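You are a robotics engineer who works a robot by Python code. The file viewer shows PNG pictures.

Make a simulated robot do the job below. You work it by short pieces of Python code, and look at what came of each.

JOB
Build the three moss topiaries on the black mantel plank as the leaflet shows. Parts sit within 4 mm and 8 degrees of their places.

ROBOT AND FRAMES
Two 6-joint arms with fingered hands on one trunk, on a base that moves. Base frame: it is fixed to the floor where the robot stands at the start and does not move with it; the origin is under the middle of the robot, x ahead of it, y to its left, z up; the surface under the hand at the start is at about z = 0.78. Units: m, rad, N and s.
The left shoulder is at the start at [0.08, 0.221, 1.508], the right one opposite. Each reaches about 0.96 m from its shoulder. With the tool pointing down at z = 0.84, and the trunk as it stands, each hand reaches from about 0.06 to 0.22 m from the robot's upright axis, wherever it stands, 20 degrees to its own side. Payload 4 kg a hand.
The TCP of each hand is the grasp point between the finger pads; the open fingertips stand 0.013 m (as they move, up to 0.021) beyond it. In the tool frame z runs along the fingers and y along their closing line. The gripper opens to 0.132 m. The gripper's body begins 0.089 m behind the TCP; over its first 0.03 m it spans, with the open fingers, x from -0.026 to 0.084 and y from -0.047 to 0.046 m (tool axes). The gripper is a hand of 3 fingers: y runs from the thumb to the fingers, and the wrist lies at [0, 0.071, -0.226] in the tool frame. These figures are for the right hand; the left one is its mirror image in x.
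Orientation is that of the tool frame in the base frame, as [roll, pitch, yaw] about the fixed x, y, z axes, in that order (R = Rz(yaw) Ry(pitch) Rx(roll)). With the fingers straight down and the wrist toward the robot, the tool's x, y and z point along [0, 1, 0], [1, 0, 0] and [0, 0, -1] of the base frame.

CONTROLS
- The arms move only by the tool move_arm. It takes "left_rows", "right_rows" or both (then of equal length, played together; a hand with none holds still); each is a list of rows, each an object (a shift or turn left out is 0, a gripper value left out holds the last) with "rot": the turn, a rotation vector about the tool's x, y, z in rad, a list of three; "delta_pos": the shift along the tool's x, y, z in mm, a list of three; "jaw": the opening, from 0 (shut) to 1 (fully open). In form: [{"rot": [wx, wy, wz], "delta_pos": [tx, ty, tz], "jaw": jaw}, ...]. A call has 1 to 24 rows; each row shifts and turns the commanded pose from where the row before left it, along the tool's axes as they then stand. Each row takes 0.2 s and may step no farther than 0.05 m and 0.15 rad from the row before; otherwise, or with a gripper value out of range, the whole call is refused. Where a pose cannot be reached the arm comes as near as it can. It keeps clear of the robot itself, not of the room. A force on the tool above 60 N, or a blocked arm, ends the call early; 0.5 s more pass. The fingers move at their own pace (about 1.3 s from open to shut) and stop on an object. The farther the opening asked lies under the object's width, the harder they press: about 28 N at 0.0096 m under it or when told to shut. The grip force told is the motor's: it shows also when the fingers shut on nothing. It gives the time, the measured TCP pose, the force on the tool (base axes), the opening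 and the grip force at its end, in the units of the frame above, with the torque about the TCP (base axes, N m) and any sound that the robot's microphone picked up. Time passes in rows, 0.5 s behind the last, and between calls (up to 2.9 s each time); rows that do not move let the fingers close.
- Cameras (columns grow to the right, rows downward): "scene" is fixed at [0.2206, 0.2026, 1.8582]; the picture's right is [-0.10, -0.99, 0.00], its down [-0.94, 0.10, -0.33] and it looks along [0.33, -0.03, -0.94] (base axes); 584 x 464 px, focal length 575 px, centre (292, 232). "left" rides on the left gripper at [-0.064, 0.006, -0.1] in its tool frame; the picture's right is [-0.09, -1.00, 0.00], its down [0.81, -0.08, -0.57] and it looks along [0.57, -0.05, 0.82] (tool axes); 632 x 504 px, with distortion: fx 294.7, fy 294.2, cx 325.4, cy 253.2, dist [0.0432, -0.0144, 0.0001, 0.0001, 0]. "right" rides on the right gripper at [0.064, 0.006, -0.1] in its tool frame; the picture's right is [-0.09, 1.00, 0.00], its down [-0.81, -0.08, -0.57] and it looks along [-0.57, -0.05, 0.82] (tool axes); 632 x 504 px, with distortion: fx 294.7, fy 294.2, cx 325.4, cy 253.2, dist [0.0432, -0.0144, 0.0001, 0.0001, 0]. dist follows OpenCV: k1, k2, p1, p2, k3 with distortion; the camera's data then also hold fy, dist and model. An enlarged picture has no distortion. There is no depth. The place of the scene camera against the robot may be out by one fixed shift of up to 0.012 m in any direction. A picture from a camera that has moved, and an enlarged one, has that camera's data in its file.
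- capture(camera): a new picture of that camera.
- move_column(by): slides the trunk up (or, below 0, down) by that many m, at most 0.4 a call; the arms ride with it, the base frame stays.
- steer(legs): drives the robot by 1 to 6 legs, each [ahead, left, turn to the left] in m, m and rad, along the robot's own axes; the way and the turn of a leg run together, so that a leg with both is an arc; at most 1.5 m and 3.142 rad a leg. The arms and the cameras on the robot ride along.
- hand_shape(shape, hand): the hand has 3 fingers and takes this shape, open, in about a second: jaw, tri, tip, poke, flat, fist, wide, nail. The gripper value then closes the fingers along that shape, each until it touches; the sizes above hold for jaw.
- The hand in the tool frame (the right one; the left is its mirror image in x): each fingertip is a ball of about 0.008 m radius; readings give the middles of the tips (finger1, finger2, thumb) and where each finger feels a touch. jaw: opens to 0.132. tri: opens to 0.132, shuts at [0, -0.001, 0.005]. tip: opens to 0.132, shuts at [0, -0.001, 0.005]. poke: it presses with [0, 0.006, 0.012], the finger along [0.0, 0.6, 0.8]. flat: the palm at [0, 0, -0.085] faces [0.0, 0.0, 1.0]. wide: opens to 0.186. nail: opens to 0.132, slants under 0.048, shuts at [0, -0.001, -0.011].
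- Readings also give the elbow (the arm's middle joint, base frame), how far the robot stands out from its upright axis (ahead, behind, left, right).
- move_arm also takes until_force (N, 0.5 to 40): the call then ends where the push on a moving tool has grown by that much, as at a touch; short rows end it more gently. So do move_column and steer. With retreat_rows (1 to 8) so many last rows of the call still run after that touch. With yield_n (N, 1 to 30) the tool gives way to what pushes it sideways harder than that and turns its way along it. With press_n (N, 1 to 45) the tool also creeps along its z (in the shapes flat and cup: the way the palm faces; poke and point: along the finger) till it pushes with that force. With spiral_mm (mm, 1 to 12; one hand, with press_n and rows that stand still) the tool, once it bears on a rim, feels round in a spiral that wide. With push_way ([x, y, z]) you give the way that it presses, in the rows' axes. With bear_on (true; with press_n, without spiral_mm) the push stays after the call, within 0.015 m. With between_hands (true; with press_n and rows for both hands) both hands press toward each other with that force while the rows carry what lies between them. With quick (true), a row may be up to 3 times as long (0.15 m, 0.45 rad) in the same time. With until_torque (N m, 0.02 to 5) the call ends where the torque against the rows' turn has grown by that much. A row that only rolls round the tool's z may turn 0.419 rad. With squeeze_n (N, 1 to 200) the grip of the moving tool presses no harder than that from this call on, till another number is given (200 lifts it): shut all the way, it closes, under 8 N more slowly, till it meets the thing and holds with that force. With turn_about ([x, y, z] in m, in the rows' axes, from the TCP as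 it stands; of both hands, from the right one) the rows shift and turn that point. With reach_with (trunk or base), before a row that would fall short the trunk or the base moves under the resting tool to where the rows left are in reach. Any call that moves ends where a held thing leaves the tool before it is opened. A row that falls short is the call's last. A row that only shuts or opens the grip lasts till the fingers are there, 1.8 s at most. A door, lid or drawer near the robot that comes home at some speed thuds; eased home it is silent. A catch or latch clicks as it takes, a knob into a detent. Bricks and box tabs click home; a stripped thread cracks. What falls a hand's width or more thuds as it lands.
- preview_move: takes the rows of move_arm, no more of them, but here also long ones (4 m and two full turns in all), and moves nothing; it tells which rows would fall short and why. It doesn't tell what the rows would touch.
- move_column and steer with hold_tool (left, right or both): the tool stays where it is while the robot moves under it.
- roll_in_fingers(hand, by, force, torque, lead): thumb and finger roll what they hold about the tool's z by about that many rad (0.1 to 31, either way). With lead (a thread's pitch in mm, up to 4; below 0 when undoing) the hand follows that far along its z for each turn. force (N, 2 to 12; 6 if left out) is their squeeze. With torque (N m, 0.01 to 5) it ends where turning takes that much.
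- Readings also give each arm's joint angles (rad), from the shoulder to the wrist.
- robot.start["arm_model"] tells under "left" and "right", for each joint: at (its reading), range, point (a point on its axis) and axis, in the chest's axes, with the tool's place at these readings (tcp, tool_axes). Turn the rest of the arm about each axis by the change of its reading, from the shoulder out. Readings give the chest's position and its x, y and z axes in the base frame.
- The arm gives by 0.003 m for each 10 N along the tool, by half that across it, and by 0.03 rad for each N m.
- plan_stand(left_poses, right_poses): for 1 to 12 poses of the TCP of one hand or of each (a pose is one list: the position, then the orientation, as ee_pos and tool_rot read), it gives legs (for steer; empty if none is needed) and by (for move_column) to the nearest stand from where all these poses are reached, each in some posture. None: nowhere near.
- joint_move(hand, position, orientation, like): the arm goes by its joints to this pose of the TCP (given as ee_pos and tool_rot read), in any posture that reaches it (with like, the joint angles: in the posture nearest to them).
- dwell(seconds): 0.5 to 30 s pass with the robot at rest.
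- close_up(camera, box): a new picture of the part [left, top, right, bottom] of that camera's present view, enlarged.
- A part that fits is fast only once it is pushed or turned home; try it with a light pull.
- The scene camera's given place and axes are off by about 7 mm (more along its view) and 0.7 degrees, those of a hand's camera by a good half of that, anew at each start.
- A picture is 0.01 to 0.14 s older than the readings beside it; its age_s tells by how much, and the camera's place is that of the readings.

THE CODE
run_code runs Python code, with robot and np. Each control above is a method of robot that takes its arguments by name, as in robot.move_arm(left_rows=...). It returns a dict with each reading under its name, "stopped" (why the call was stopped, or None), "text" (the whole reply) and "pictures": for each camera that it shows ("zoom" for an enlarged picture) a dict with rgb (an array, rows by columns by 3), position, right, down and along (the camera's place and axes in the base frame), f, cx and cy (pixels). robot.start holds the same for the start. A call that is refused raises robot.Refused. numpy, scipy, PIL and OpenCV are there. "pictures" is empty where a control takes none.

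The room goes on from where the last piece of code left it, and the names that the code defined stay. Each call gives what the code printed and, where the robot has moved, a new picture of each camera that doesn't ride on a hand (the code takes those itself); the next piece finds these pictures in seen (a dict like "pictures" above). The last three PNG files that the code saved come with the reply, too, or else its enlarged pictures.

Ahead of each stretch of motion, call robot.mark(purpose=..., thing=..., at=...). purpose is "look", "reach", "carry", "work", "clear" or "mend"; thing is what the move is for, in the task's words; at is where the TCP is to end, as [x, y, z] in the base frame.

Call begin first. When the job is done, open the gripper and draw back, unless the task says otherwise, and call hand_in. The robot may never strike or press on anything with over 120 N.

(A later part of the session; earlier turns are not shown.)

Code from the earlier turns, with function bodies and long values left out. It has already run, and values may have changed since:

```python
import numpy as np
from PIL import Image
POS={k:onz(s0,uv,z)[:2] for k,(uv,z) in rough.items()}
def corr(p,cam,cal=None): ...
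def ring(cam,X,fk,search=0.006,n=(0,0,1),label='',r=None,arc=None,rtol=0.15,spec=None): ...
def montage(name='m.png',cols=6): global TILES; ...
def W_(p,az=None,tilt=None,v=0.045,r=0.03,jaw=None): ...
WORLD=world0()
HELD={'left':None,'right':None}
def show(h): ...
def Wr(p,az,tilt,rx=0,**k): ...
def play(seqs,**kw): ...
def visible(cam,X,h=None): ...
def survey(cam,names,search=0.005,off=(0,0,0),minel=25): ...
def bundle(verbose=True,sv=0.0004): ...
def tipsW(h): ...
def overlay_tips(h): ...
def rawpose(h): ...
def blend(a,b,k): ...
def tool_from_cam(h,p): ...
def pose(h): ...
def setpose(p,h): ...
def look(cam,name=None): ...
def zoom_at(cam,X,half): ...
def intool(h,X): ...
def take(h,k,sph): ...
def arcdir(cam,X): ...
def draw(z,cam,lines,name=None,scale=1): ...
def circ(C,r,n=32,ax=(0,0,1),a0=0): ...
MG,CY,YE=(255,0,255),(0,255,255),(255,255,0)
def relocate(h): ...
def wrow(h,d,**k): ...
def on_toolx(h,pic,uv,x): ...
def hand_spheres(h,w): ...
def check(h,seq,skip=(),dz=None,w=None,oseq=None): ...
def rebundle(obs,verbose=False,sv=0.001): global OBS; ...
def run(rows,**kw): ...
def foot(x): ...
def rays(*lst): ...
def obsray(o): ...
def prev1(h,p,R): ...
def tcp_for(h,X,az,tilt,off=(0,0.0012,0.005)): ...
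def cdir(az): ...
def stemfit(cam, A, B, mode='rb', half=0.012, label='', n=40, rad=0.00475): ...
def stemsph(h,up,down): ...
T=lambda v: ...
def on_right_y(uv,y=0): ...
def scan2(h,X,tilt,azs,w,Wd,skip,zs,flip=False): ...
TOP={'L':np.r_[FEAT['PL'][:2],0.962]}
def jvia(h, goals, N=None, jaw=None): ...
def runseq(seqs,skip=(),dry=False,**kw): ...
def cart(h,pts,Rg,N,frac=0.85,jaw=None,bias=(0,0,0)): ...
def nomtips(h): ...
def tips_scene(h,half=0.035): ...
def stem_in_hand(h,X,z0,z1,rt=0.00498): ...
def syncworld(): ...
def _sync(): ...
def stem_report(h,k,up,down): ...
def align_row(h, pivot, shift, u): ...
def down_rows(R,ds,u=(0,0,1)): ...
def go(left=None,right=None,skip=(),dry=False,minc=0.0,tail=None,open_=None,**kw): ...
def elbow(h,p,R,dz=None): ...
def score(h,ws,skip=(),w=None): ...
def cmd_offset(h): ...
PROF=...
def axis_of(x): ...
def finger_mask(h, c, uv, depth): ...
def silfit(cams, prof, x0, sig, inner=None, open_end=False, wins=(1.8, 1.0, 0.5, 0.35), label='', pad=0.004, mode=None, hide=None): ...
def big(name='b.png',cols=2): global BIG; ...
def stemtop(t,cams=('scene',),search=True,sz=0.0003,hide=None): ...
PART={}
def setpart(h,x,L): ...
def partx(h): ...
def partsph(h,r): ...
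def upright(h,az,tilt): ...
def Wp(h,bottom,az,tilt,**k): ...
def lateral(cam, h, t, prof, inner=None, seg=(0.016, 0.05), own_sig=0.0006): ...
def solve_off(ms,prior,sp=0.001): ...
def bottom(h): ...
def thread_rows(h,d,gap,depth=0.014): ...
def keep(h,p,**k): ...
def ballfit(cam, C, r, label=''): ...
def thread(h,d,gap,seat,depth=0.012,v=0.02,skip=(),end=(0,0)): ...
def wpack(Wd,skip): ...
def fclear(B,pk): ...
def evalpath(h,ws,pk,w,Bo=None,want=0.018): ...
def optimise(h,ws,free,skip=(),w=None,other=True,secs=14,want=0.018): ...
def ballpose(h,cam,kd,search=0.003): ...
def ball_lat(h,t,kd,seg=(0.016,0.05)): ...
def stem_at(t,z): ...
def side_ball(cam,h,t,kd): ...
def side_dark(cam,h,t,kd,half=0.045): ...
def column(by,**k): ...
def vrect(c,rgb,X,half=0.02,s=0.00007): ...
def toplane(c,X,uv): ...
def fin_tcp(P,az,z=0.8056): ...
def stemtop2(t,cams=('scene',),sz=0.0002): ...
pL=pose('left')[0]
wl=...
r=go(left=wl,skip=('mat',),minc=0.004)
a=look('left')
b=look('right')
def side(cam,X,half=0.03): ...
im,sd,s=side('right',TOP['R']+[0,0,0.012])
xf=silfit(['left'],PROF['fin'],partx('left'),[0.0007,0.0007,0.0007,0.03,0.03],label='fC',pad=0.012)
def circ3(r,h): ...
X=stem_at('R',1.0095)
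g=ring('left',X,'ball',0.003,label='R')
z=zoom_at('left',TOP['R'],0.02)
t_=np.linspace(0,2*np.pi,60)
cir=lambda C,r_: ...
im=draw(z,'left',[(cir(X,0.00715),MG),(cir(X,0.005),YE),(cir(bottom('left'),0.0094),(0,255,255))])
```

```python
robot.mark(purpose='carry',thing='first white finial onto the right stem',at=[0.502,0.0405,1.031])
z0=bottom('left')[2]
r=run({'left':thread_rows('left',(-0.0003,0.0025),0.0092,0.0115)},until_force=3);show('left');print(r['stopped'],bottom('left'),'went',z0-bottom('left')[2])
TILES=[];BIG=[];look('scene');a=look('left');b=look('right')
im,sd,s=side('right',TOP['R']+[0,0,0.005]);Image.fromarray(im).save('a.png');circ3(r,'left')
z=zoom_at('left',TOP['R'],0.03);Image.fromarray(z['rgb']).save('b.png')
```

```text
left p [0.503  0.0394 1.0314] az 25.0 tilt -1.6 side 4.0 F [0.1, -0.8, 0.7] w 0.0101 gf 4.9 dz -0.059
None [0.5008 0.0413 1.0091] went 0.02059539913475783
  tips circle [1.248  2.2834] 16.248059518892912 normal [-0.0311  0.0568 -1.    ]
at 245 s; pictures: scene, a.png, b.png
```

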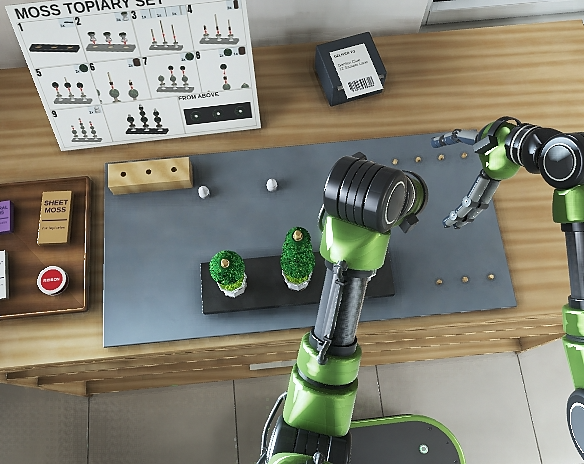

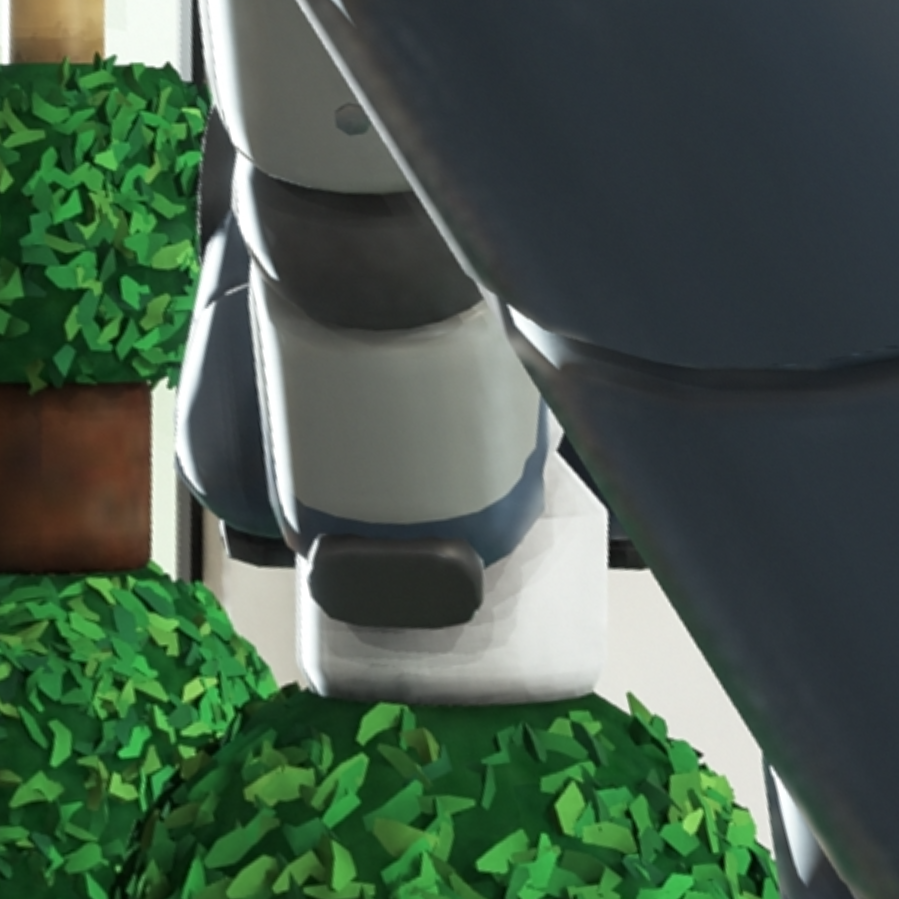

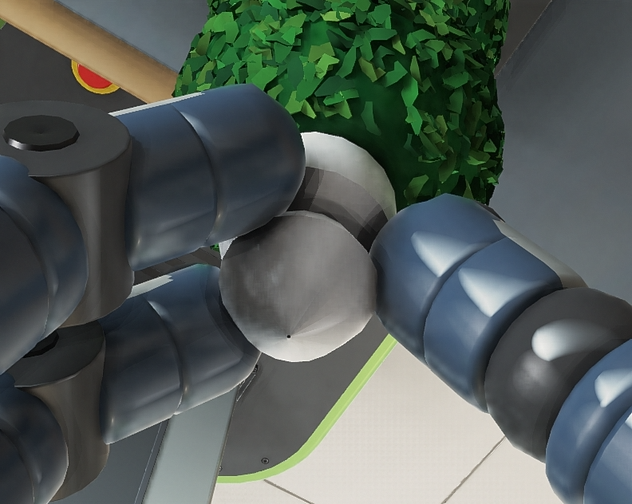

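```python
robot.mark(purpose='work',thing='press the first finial home on the right stem',at=[0.503,0.0394,1.03])
r=run({'left':down_rows(pose('left')[1],[0.8,0.8,0.8])},until_force=4);show('left');print(r['stopped'],bottom('left'))
look('right');im,sd,s=side('right',TOP['R']+[0,0,0.005]);Image.fromarray(im).save('a.png')
BIG=[];look('scene')
for k in('fB','fA'):
    xs=silfit(['scene'],PROF['fin'],[*POS[k][:2],0.819,0,0],[0.002,0.002,0.0001,0.001,0.001],label=k,pad=0.004);POS[k]=xs[:3].copy()
big('c.png')
WORLD['FR']=[(*TOP['R'][:2],0.0105,1.009,1.04)]
scan2('left',POS['fB'],0,(35,42,50,58),0.038,WORLD,('fB','mat'),(0.8056,0.84))
scan2('left',POS['fA'],0,(50,58,66,74),0.038,WORLD,('fA','mat'),(0.8056,0.84))
```

```text
left p [0.5029 0.0394 1.0292] az 25.0 tilt -1.6 side 4.0 F [-0.8, -0.2, 3.9] w 0.0107 gf 7.0 dz -0.059
None [0.5007 0.0413 1.0069]
  fit fB top [0.7025 0.1872 0.819 ] tilt deg [0. 0.] moved mm [-0.6  0.2  0. ] inliers [(0.99, 189)]
  fit fA top [0.7023 0.3245 0.819 ] tilt deg [-0.  0.] moved mm [-0.5  1.1 -0. ] inliers [(0.98, 188)]
0 35  | [ 0.54  0.73 -0.95  1.8 ] (0.0342, 'B3M', 38) | [ 0.78  0.66 -1.08  1.92] (0.0371, 'DM', 38)
0 42  | [ 0.62  0.68 -0.9   1.95] (0.0261, 'B3M', 38) | [ 0.83  0.61 -1.02  2.06] (0.031, 'DM', 38)
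0 50  | [ 0.69  0.6  -0.84  2.12] (0.0182, 'B3M', 38) | [ 0.88  0.54 -0.96  2.22] (0.0247, 'DM', 38)
0 58  | [ 0.74  0.51 -0.78  2.31] (0.0114, 'B3M', 38) | [ 0.92  0.45 -0.9   2.4 ] (0.0189, 'DM', 38)
0 50  | [ 0.46  0.74 -0.89  1.8 ] (0.0207, 'block', 1) | [ 0.74  0.65 -1.04  1.95] (0.0244, 'block', 1)
0 58  | [ 0.57  0.67 -0.84  1.99] (0.0242, 'block', 1) | [ 0.8   0.59 -0.97  2.11] (0.0275, 'block', 1)
0 66  | [ 0.64  0.58 -0.79  2.18] (0.024, 'block', 2) | [ 0.85  0.51 -0.91  2.28] (0.0273, 'block', 2)
0 74  | [ 0.7   0.48 -0.73  2.38] (0.0203, 'block', 2) | [ 0.89  0.42 -0.86  2.47] (0.024, 'block', 2)
at 246 s; pictures: scene, a.png, c.png
```

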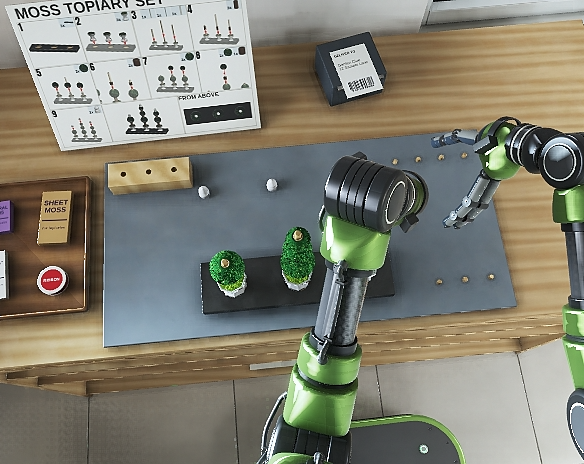

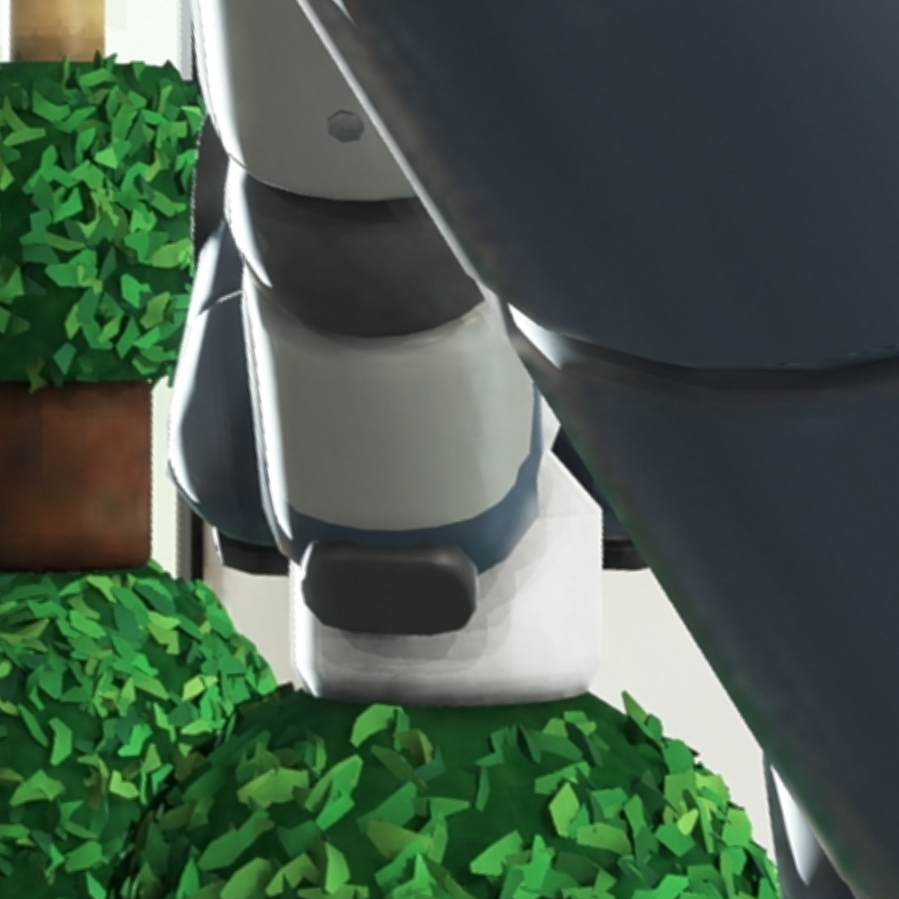

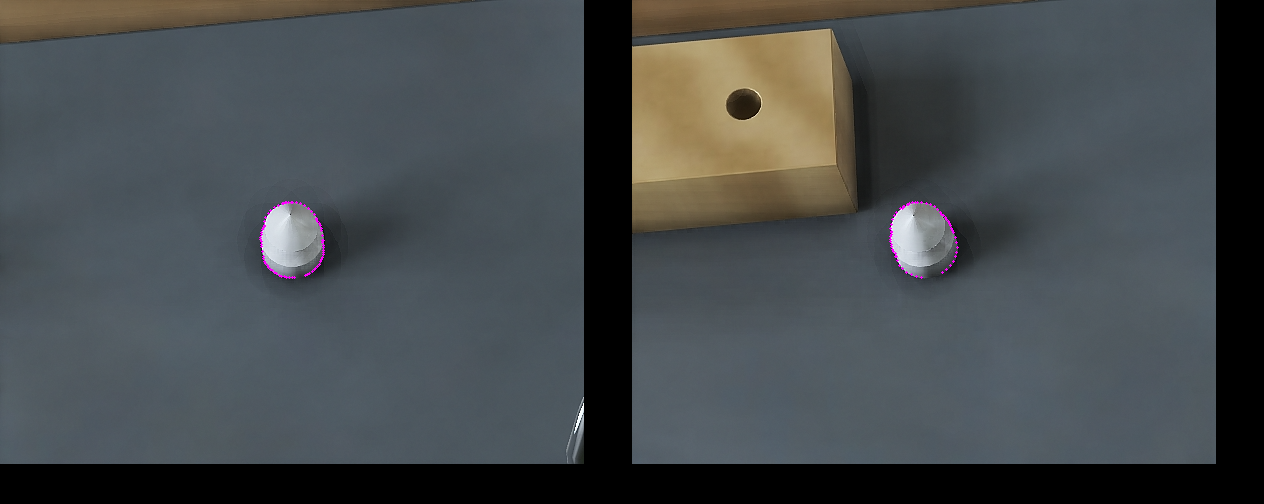

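```python
HELD['left']=None
def fin_tcp(P,az,z=0.8056): return tcp_for('left',[P[0],P[1],z],az,0,off=(0.0003,0.0026,0.0045))
pL=pose('left')[0];GL=fin_tcp(POS['fB'],36,0.84)
wl=[keep('left',pL+[0.004,0.002,0.032],v=0.025,r=0.02),W_([0.62,0.13,1.03],30,0),W_(GL+[-0.005,0,0.07],36,0),W_(GL,36,0,v=0.03)]
wl=optimise('left',wl,[1],skip=('mat',),w=0.038,secs=7,want=0.028);wl[1]['tilt']=0
if go(left=wl,open_=0.038,skip=('mat',),dry=True,minc=0.004):
    robot.mark(purpose='reach',thing='second white finial',at=[float(x) for x in GL])
    r=go(left=wl,open_=0.038,skip=('mat',),minc=0.004)
    TILES=[];BIG=[];look('scene');a=look('left');b=look('right');Image.fromarray(np.hstack([a['rgb'],b['rgb']])).save('b.png')
    xf=silfit(['left'],PROF['fin'],[*POS['fB'],0,0],[0.002,0.002,0.001,0.001,0.001],label='fB',pad=0.004);print('in tool',pose('left')[1].T@(xf[:3]-pose('left')[0])*1000)
    big('c.png')
```

```text
opt left 202 {'rows': 9.4, 'clear': 0.0086, 'lack': 0.0036, 'margin': 0.24, 'elbow': 1.0, 'other': 0.086} [([0.657, 0.146, 0.929], 28, 1)]
  left: 11 rows, joint margin (0.27, 1), max dq 0.17, clearance (0.0086, 'FR', 0, 0), other arm 0.093
  preview: every row is in reach
  left: 11 rows, joint margin (0.27, 1), max dq 0.17, clearance (0.0086, 'FR', 0, 0), other arm 0.093
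  left p [0.7047 0.1854 0.8444] az 36.1 tilt 0.1 side -0.0 F [0.9, -0.2, -1.2] w 0.038 gf 0.1 dz -0.059
    innov mm [ 1.5  0.5 -0.2]
  fit fB top [0.7018 0.1872 0.8193] tilt deg [0. 0.] moved mm [-0.6 -0.   0.3] inliers [(1.0, 191)]
in tool [ 1.46    3.0807 24.6412]
at 249 s; pictures: scene, b.png, c.png
```

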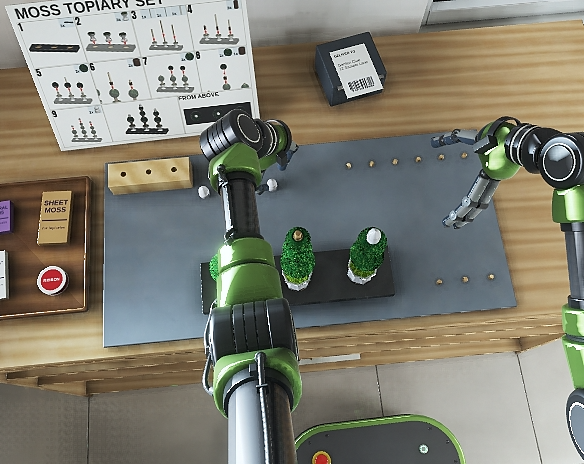

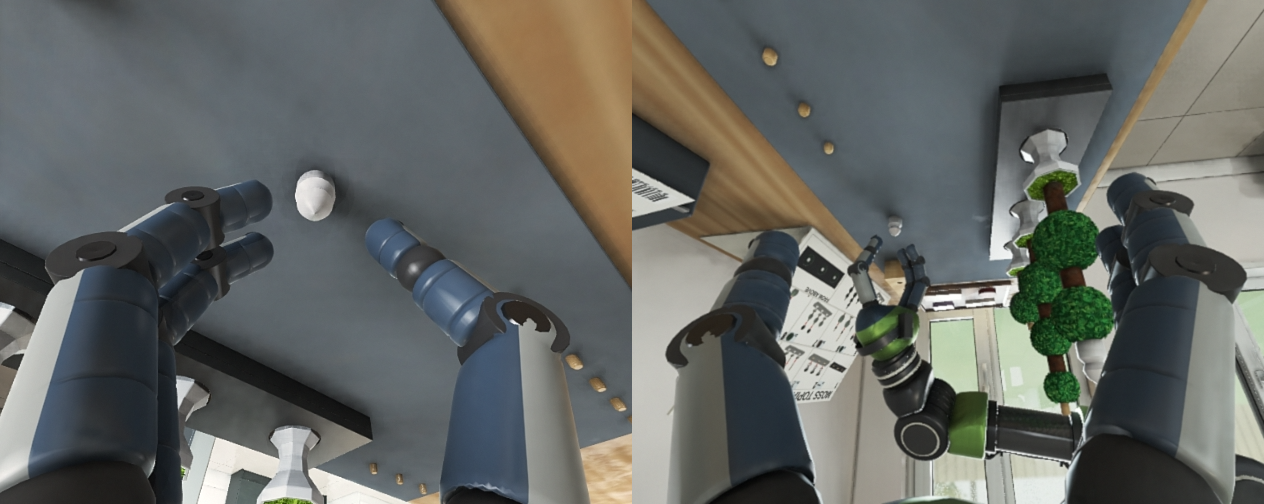

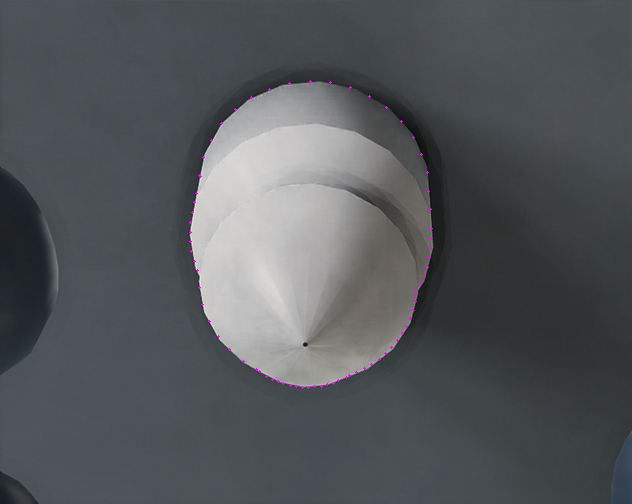

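```python
PF=xf[:3].copy();GL=tcp_for('left',[PF[0],PF[1],PF[2]-0.0134],36,0,off=(0.0,0.0024,0.0045))
robot.mark(purpose='reach',thing='second white finial',at=[float(x) for x in GL])
r=go(left=[W_(GL,36,0,v=0.018)],skip=('mat','fB'),minc=0.004,tail=[{'jaw':0}],squeeze_n=7);circ3(r,'left')
TILES=[];BIG=[];look('scene');a=look('left')
p,R=pose('left');x0=np.r_[p+R@np.array([0.0003,0.0025,-0.0085]),0,0]
xf=silfit(['left'],PROF['fin'],x0,[0.001,0.001,0.001,0.03,0.03],label='fB',pad=0.006);setpart('left',xf,0.031)
x=stemtop2('M');print((x-TOP['M'])*1000);TOP['M']=x
big('c.png')
```

```text
left: 3 rows, joint margin (0.51, 2), max dq 0.09, clearance (0.0326, 'B3M', 38, 2), other arm 0.235
  left p [0.7033 0.1853 0.8105] az 36.0 tilt -0.0 side 0.0 F [-0.6, 0.1, 0.0] w 0.0131 gf 6.7 dz -0.059
    innov mm [1.  0.5 0.4]
  tips circle [1.1242 2.6218] 16.460243911827405 normal [-0.0611  0.096  -1.    ]
  fit fB top [0.7002 0.1877 0.8206] tilt deg [-1.4  3.2] moved mm [-1.6  0.6  1.7] inliers [(1.0, 129)]
  in hand left top [  1.2155   3.8817 -10.2404] u [-0.0131  0.0608 -0.9981] bottom [ 1.6202  1.9979 20.6996]
  fit stem M top [0.5001 0.1588 1.071 ] tilt deg [ 0. -0.] moved mm [ 0.  -0.1  0. ] inliers [(0.98, 42)]
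[ 0.0052 -0.0559  0.0036]
at 252 s; pictures: scene, c.png
```

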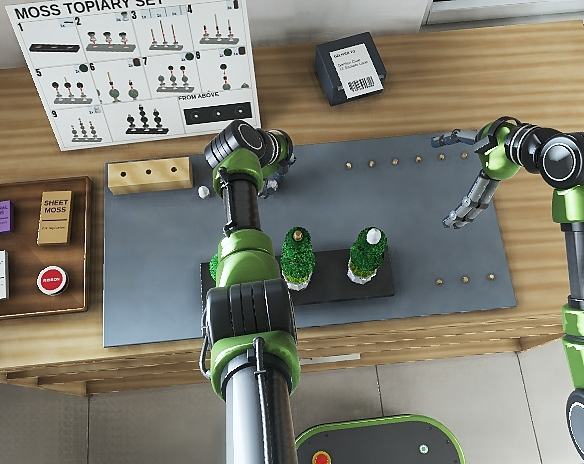

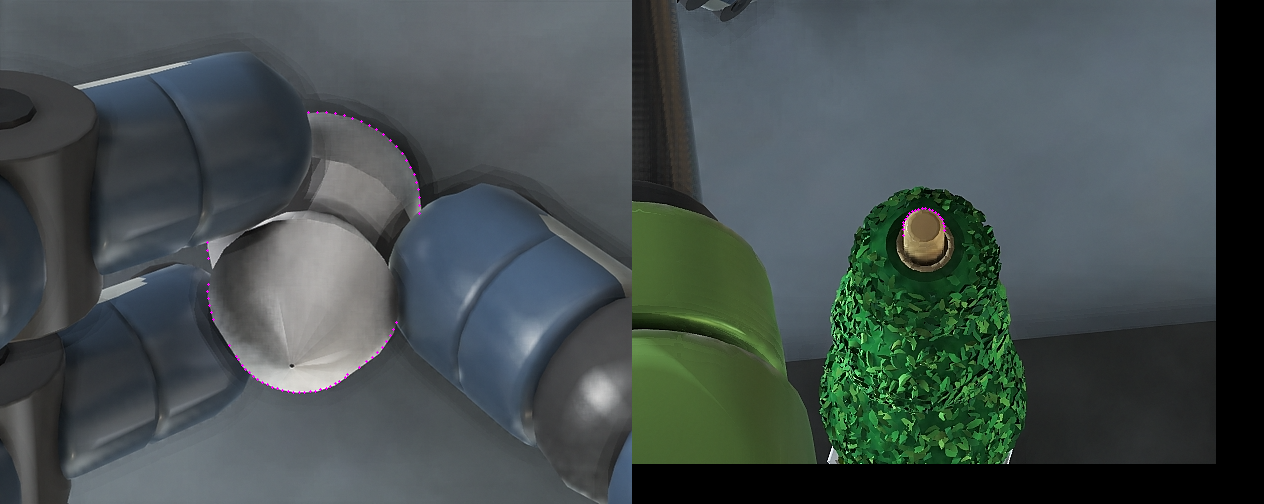

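```python
take('left','fB',partsph('left',0.0105))
pL=pose('left')[0]
wl=[keep('left',pL+[0,0,0.03],v=0.02,r=0.015),W_([0.62,0.178,1.06],44,0),Wp('left',TOP['M']+[0.02,0.003,0.02],48,0),Wp('left',TOP['M']+[0,0,0.008],48,0,v=0.02)]
if go(left=wl,skip=('mat',),dry=True,minc=0.004):
    robot.mark(purpose='carry',thing='second white finial to the middle stem',at=[float(x) for x in wl[-1]['p']])
    r=go(left=wl,skip=('mat',),minc=0.004);circ3(r,'left')
    TILES=[];BIG=[];look('scene');a=look('left');b=look('right')
    xf=silfit(['left'],PROF['fin'],partx('left'),[0.0007,0.0007,0.0007,0.03,0.03],label='fB',pad=0.012);setpart('left',xf,0.031)
    im,sd,s=side('right',TOP['M']+[0,0,0.012]);Image.fromarray(im).save('a.png');print(sd,s)
    X=stem_at('M',1.059);z=zoom_at('left',TOP['M'],0.02)
    im=draw(z,'left',[(cir(X,0.00715),MG),(cir(X,0.005),YE),(cir(bottom('left'),0.0094),(0,255,255))]);Image.fromarray(im).resize((1264,1008)).save('b.png')
    print((TOP['M']-bottom('left'))*1000)
```

```text
left: 12 rows, joint margin (0.12, 10), max dq 0.28, clearance (0.008, 'DM', 49, 11), other arm 0.227
  preview: every row is in reach
  left: 12 rows, joint margin (0.12, 10), max dq 0.28, clearance (0.008, 'DM', 49, 11), other arm 0.227
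  left p [0.5028 0.1573 1.0996] az 47.9 tilt -0.8 side 3.5 F [0.4, 0.2, -1.3] w 0.0107 gf 4.0 dz -0.059
    innov mm [-2.1 -1.2  0.1]
  tips circle [1.0816 2.8804] 16.28751520227675 normal [-0.0532  0.0479 -1.    ]
  fit fB top [0.5    0.1584 1.109 ] tilt deg [2.6 0.5] moved mm [ 0.8 -0.  -1. ] inliers [(0.98, 107)]
  in hand left top [ 0.6909  3.1964 -9.2793] u [-0.0512  0.0346 -0.9981] bottom [ 2.2785  2.1227 21.6614]
[-0.9752 -0.2212  0.    ] 6.666666666666667e-05
[ 1.4153  0.7037 -6.9644]
at 255 s; pictures: scene, a.png, b.png
```

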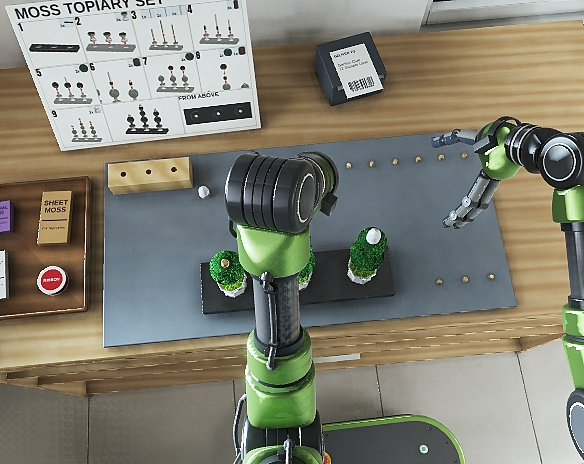

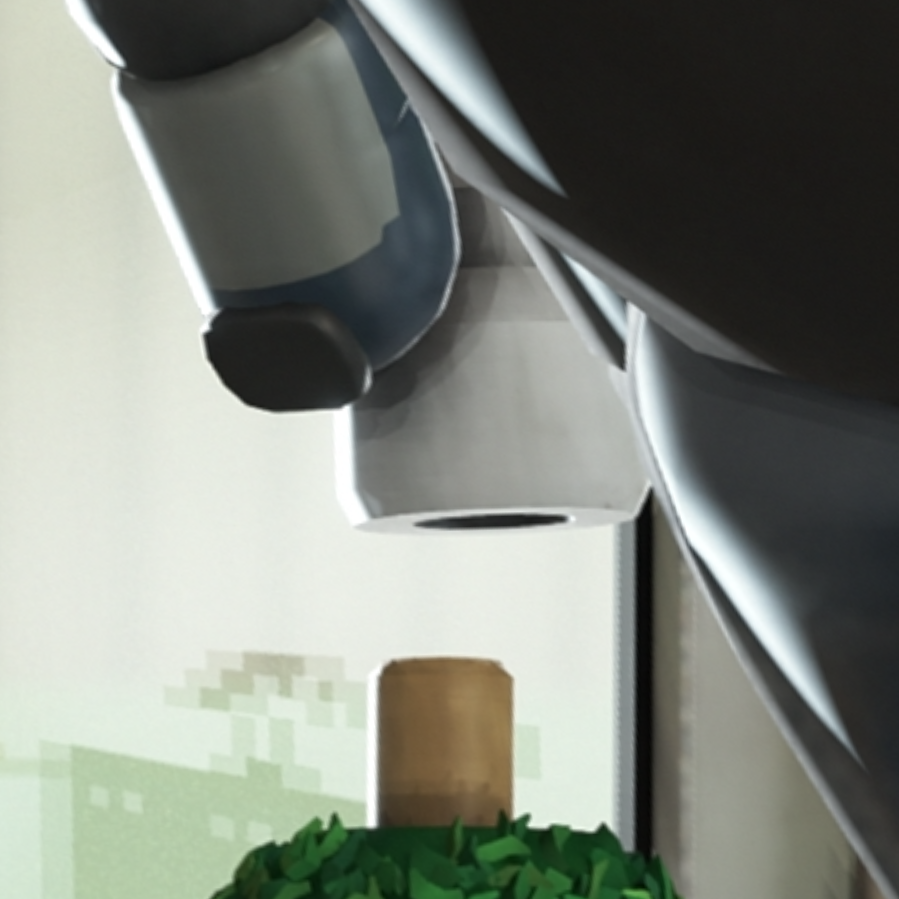

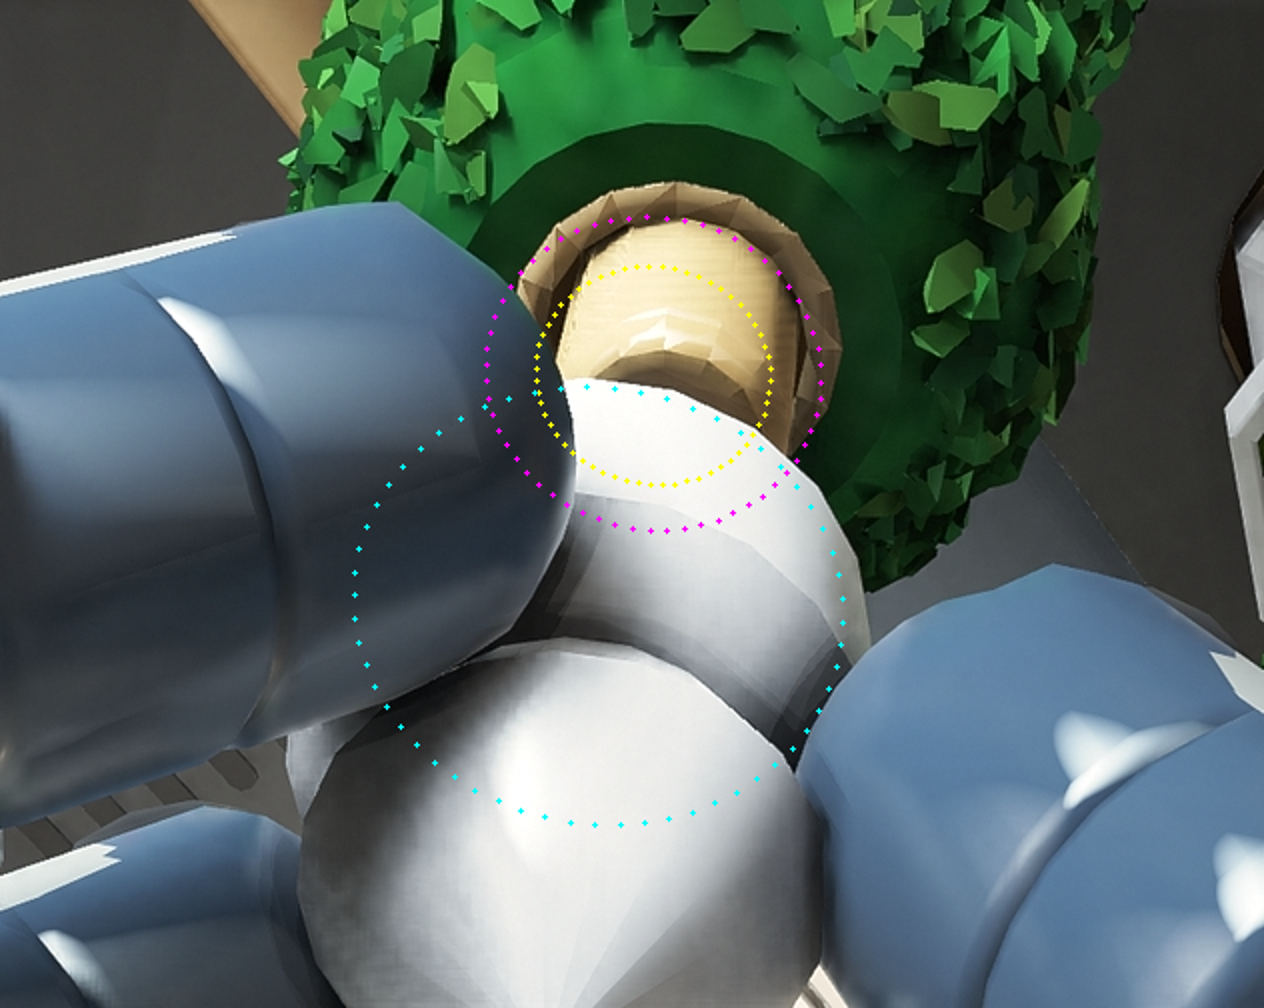

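```python
xx=partx('left');Bm=bottom('left');xx[3]=np.radians(2.0);xx[:3]=Bm+axis_of(xx)*0.031;setpart('left',xx,0.031)
robot.mark(purpose='carry',thing='second white finial onto the middle stem',at=[0.505,0.158,1.078])
z0=bottom('left')[2]
rows=thread_rows('left',(0.0033,0.0012),0.0093,0.0115);_,R2=align_row('left',bottom('left'),[0,0,0],axis_of(partx('left')))
r=run({'left':rows+down_rows(R2,[0.8,0.8,0.8])},until_force=3.5);show('left');print(r['stopped'],bottom('left'),'went',z0-bottom('left')[2])
TILES=[];BIG=[];look('scene');a=look('left');b=look('right')
im,sd,s=side('right',TOP['M']+[0,0,0.0]);Image.fromarray(im).save('a.png');circ3(r,'left')
```

```text
in hand left top [ 0.9013  3.4303 -9.2803] u [-0.0444  0.0422 -0.9981] bottom [ 2.2785  2.1227 21.6614]
  > stopped in row 9 (left hand): the force on the tool changed by as much as was asked; the commanded pose now lies on the row's line, as far along as the tool got
  left p [0.505  0.1577 1.0806] az 47.9 tilt -2.5 side 2.4 F [0.1, 0.1, 0.2] w 0.0107 gf 6.8 dz -0.059
stopped in row 9 (left hand): the force on the tool changed by as much as was asked; the commanded pose now lies on the row's line, as far along as the tool got [0.5019 0.1588 1.059 ] went 0.018998083791178733
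  tips circle [1.0434 3.1125] 16.13453711464243 normal [-0.0528  0.0456 -1.    ]
at 258 s; pictures: scene, a.png
```

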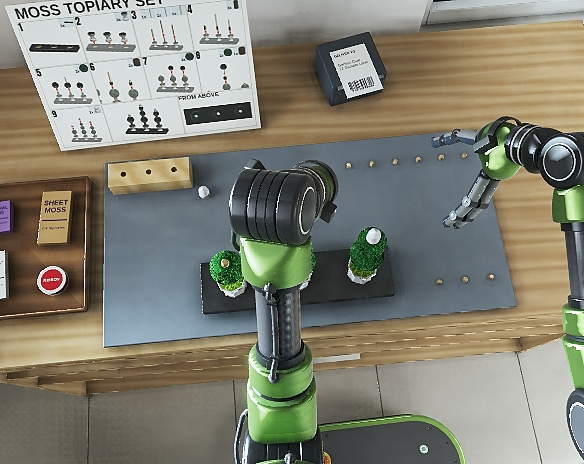

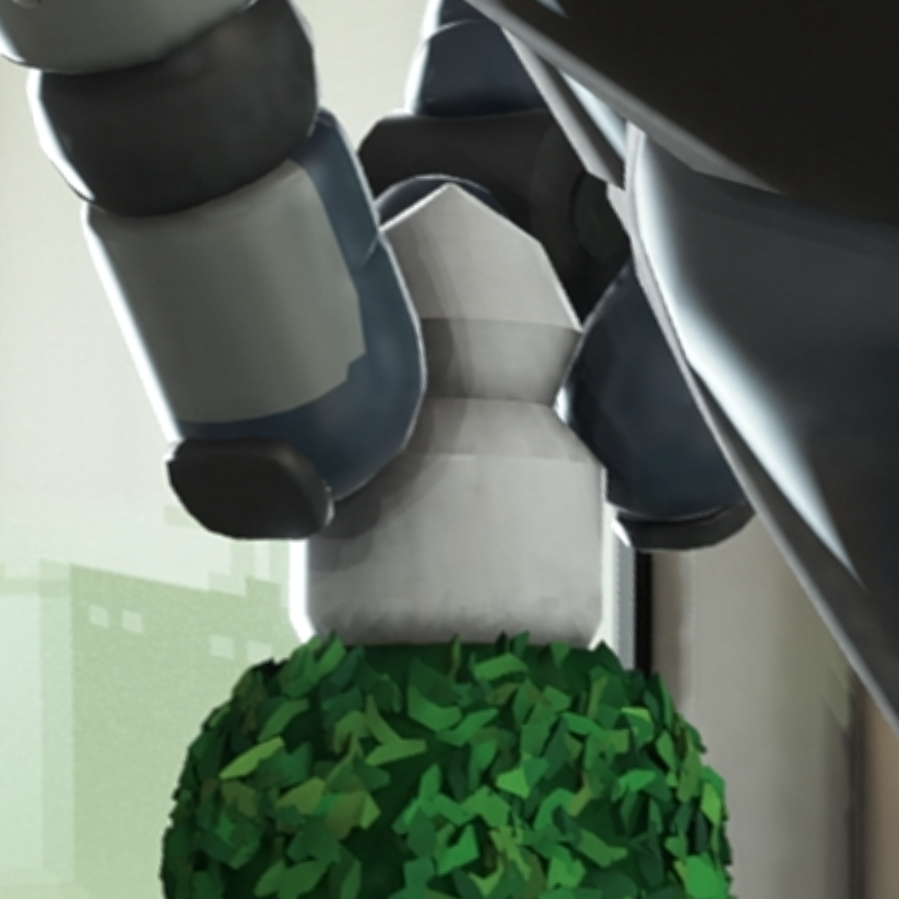

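```python
HELD['left']=None;WORLD['FM']=[(*TOP['M'][:2],0.0105,1.059,1.09)]
pL=pose('left')[0];GL=fin_tcp(POS['fA'],62,0.84)
wl=[keep('left',pL+cdir(48)*0.035+[0,0,0.012],v=0.025,r=0.02),W_([0.64,0.27,0.99],56,0),W_(GL+[-0.005,-0.003,0.05],62,0),W_(GL,62,0,v=0.03)]
print(evalpath('left',wl,wpack(WORLD,('mat',)),0.038,want=0.025))
if go(left=wl,open_=0.038,skip=('mat',),dry=True,minc=0.004):
    robot.mark(purpose='reach',thing='third white finial',at=[float(x) for x in GL])
    r=go(left=wl,open_=0.038,skip=('mat',),minc=0.004)
    TILES=[];BIG=[];look('scene');a=look('left');b=look('right');Image.fromarray(np.hstack([a['rgb'],b['rgb']])).save('b.png')
    xf=silfit(['left'],PROF['fin'],[*POS['fA'],0,0],[0.002,0.002,0.001,0.001,0.001],label='fA',pad=0.004);print('in tool',pose('left')[1].T@(xf[:3]-pose('left')[0])*1000)
    big('c.png')
```

```text
(np.float64(15.945276419109833), {'rows': 9.6, 'clear': 0.0048, 'lack': 0.0042, 'margin': 0.19, 'elbow': 1.0, 'other': 1.0})
  left: 12 rows, joint margin (0.19, 1), max dq 0.20, clearance (0.0044, 'FM', 0, 0), other arm 0.235
  preview: every row is in reach
  left: 12 rows, joint margin (0.19, 1), max dq 0.20, clearance (0.0044, 'FM', 0, 0), other arm 0.235
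  left p [0.7055 0.3245 0.8438] az 62.1 tilt -0.1 side 0.0 F [-0.1, 0.1, 0.6] w 0.0377 gf 0.1 dz -0.059
    innov mm [ 2.4  3.2 -2.3]
  fit fA top [0.7011 0.323  0.82  ] tilt deg [0. 0.] moved mm [-1.2 -1.5  1. ] inliers [(1.0, 191)]
in tool [ 4.0794  3.1218 23.2985]
at 262 s; pictures: scene, b.png, c.png
```

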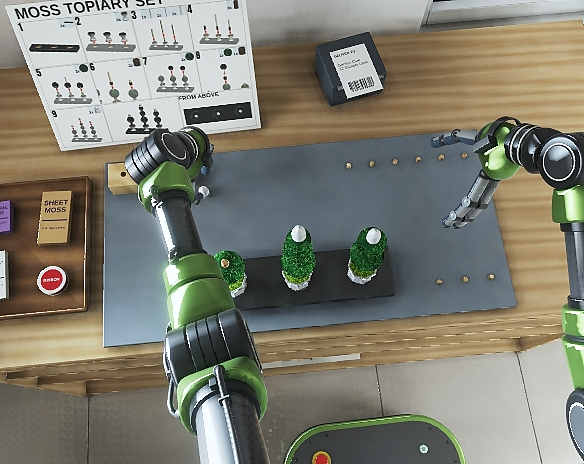

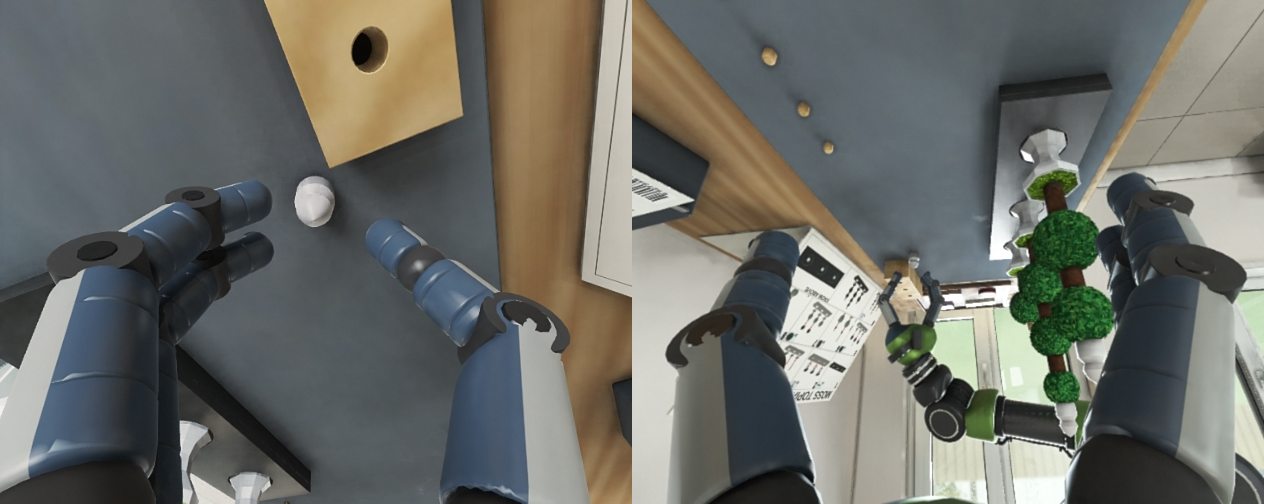

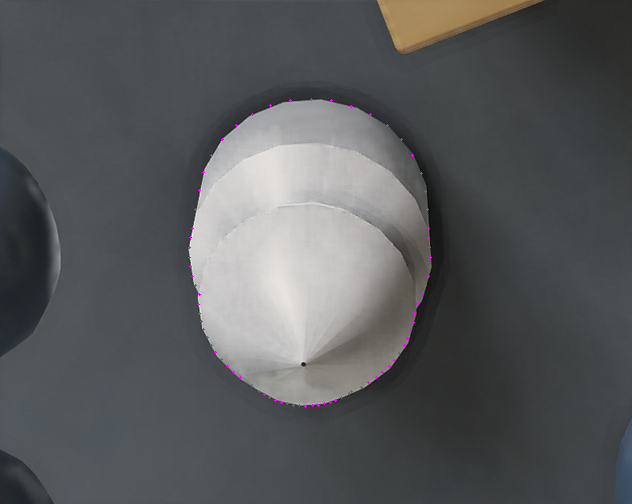

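```python
BIG=[];x=stemtop2('L');print((x-TOP['L'])*1000);TOP['L']=x
PF=xf[:3].copy();GL=tcp_for('left',[PF[0],PF[1],PF[2]-0.0134],62,0,off=(0.0,0.0024,0.0045))
robot.mark(purpose='reach',thing='third white finial',at=[float(x) for x in GL])
r=go(left=[W_(GL,62,0,v=0.018)],skip=('mat','fA'),minc=0.004,tail=[{'jaw':0}],squeeze_n=7);circ3(r,'left')
TILES=[];look('scene');a=look('left')
p,R=pose('left');x0=np.r_[p+R@np.array([0.0007,0.003,-0.009]),0,0]
xf=silfit(['left'],PROF['fin'],x0,[0.001,0.001,0.001,0.03,0.03],label='fA',pad=0.006);setpart('left',xf,0.031)
big('c.png')
```

```text
fit stem L top [0.5029 0.279  0.962 ] tilt deg [ 0. -0.] moved mm [-0.4  0.1 -0. ] inliers [(0.88, 34)]
[-0.4338  0.0938 -0.0013]
  left: 3 rows, joint margin (0.59, 2), max dq 0.07, clearance (0.0243, 'block', 1, 0), other arm 0.334
  left p [0.7032 0.3219 0.8111] az 62.0 tilt -0.0 side 0.0 F [0.2, -0.6, 1.4] w 0.0086 gf 4.8 dz -0.059
    innov mm [-0.  -0.1  0.3]
  tips circle [-1.3404  1.0725] 16.15601793316122 normal [-0.0135  0.0507 -1.    ]
  fit fA top [0.7026 0.3234 0.8196] tilt deg [-0.4  0.9] moved mm [ 2.4  0.8 -0.4] inliers [(0.99, 114)]
  in hand left top [-1.144  1.244 -8.551] u [-0.0107  0.0128 -0.9999] bottom [-0.8111  0.8466 22.4447]
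at 265 s; pictures: scene, c.png
```

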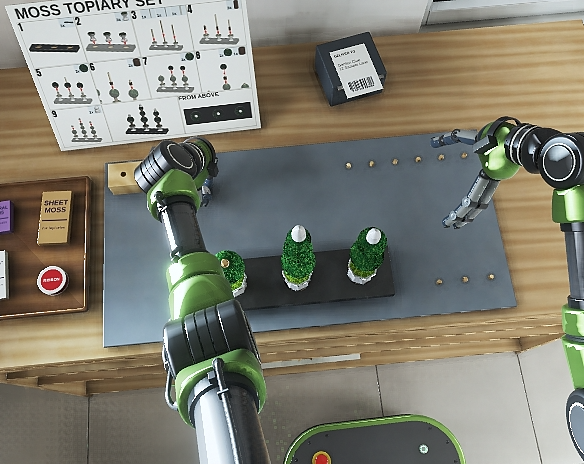

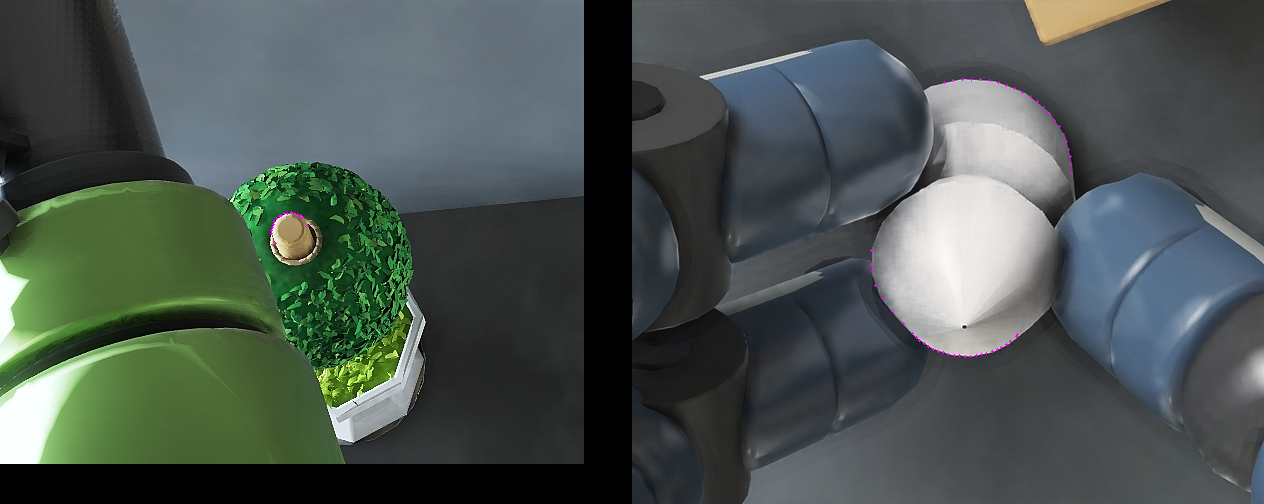

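```python
take('left','fA',partsph('left',0.0105))
pL=pose('left')[0]
wl=[keep('left',pL+[0,0,0.03],v=0.02,r=0.015),W_([0.60,0.305,0.97],58,0),Wp('left',TOP['L']+[0.018,0.005,0.02],55,0),Wp('left',TOP['L']+[0,0,0.008],55,0,v=0.02)]
print(evalpath('left',wl,wpack(WORLD,('mat',)),0.012,want=0.025))
if go(left=wl,skip=('mat',),dry=True,minc=0.004):
    robot.mark(purpose='carry',thing='third white finial to the left stem',at=[float(x) for x in wl[-1]['p']])
    r=go(left=wl,skip=('mat',),minc=0.004);circ3(r,'left')
    TILES=[];BIG=[];look('scene');a=look('left');b=look('right')
    xf=silfit(['left'],PROF['fin'],partx('left'),[0.0007,0.0007,0.0007,0.03,0.03],label='fA',pad=0.012);setpart('left',xf,0.031)
    im,sd,s=side('right',TOP['L']+[0,0,0.012]);Image.fromarray(im).save('a.png');print(sd,s)
    X=stem_at('L',0.95);z=zoom_at('left',TOP['L'],0.02)
    im=draw(z,'left',[(cir(X,0.00715),MG),(cir(X,0.005),YE),(cir(bottom('left'),0.0094),(0,255,255))]);Image.fromarray(im).resize((1264,1008)).save('b.png')
    print((TOP['L']-bottom('left'))*1000)
```

```text
(np.float64(13.280268098522372), {'rows': 8.2, 'clear': 0.008, 'lack': 0.0035, 'margin': 0.39, 'elbow': 1.0, 'other': 1.0})
  left: 10 rows, joint margin (0.39, 7), max dq 0.29, clearance (0.008, 'DL', 49, 9), other arm 0.322
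  preview: every row is in reach
  left: 10 rows, joint margin (0.39, 7), max dq 0.29, clearance (0.008, 'DL', 49, 9), other arm 0.322
  left p [0.5029 0.2775 0.9927] az 55.0 tilt -0.7 side 0.7 F [-0.1, -0.2, -0.1] w 0.009 gf 7.3 dz -0.059
    innov mm [-1.3  0.1  1.1]
  tips circle [-0.9932  1.909 ] 15.7706522955562 normal [-0.0271  0.0578 -1.    ]
  fit fA top [0.5013 0.2806 1.0015] tilt deg [-1.8  2.3] moved mm [-1.   1.4  0.2] inliers [(0.98, 126)]
  in hand left top [-1.7598  2.8546 -8.7515] u [-0.0264  0.0625 -0.9977] bottom [-0.941   0.9181 22.1771]
[-0.9867 -0.1628  0.    ] 6.666666666666667e-05
[ 0.5564 -0.3554 -8.5137]
at 267 s; pictures: scene, a.png, b.png
```

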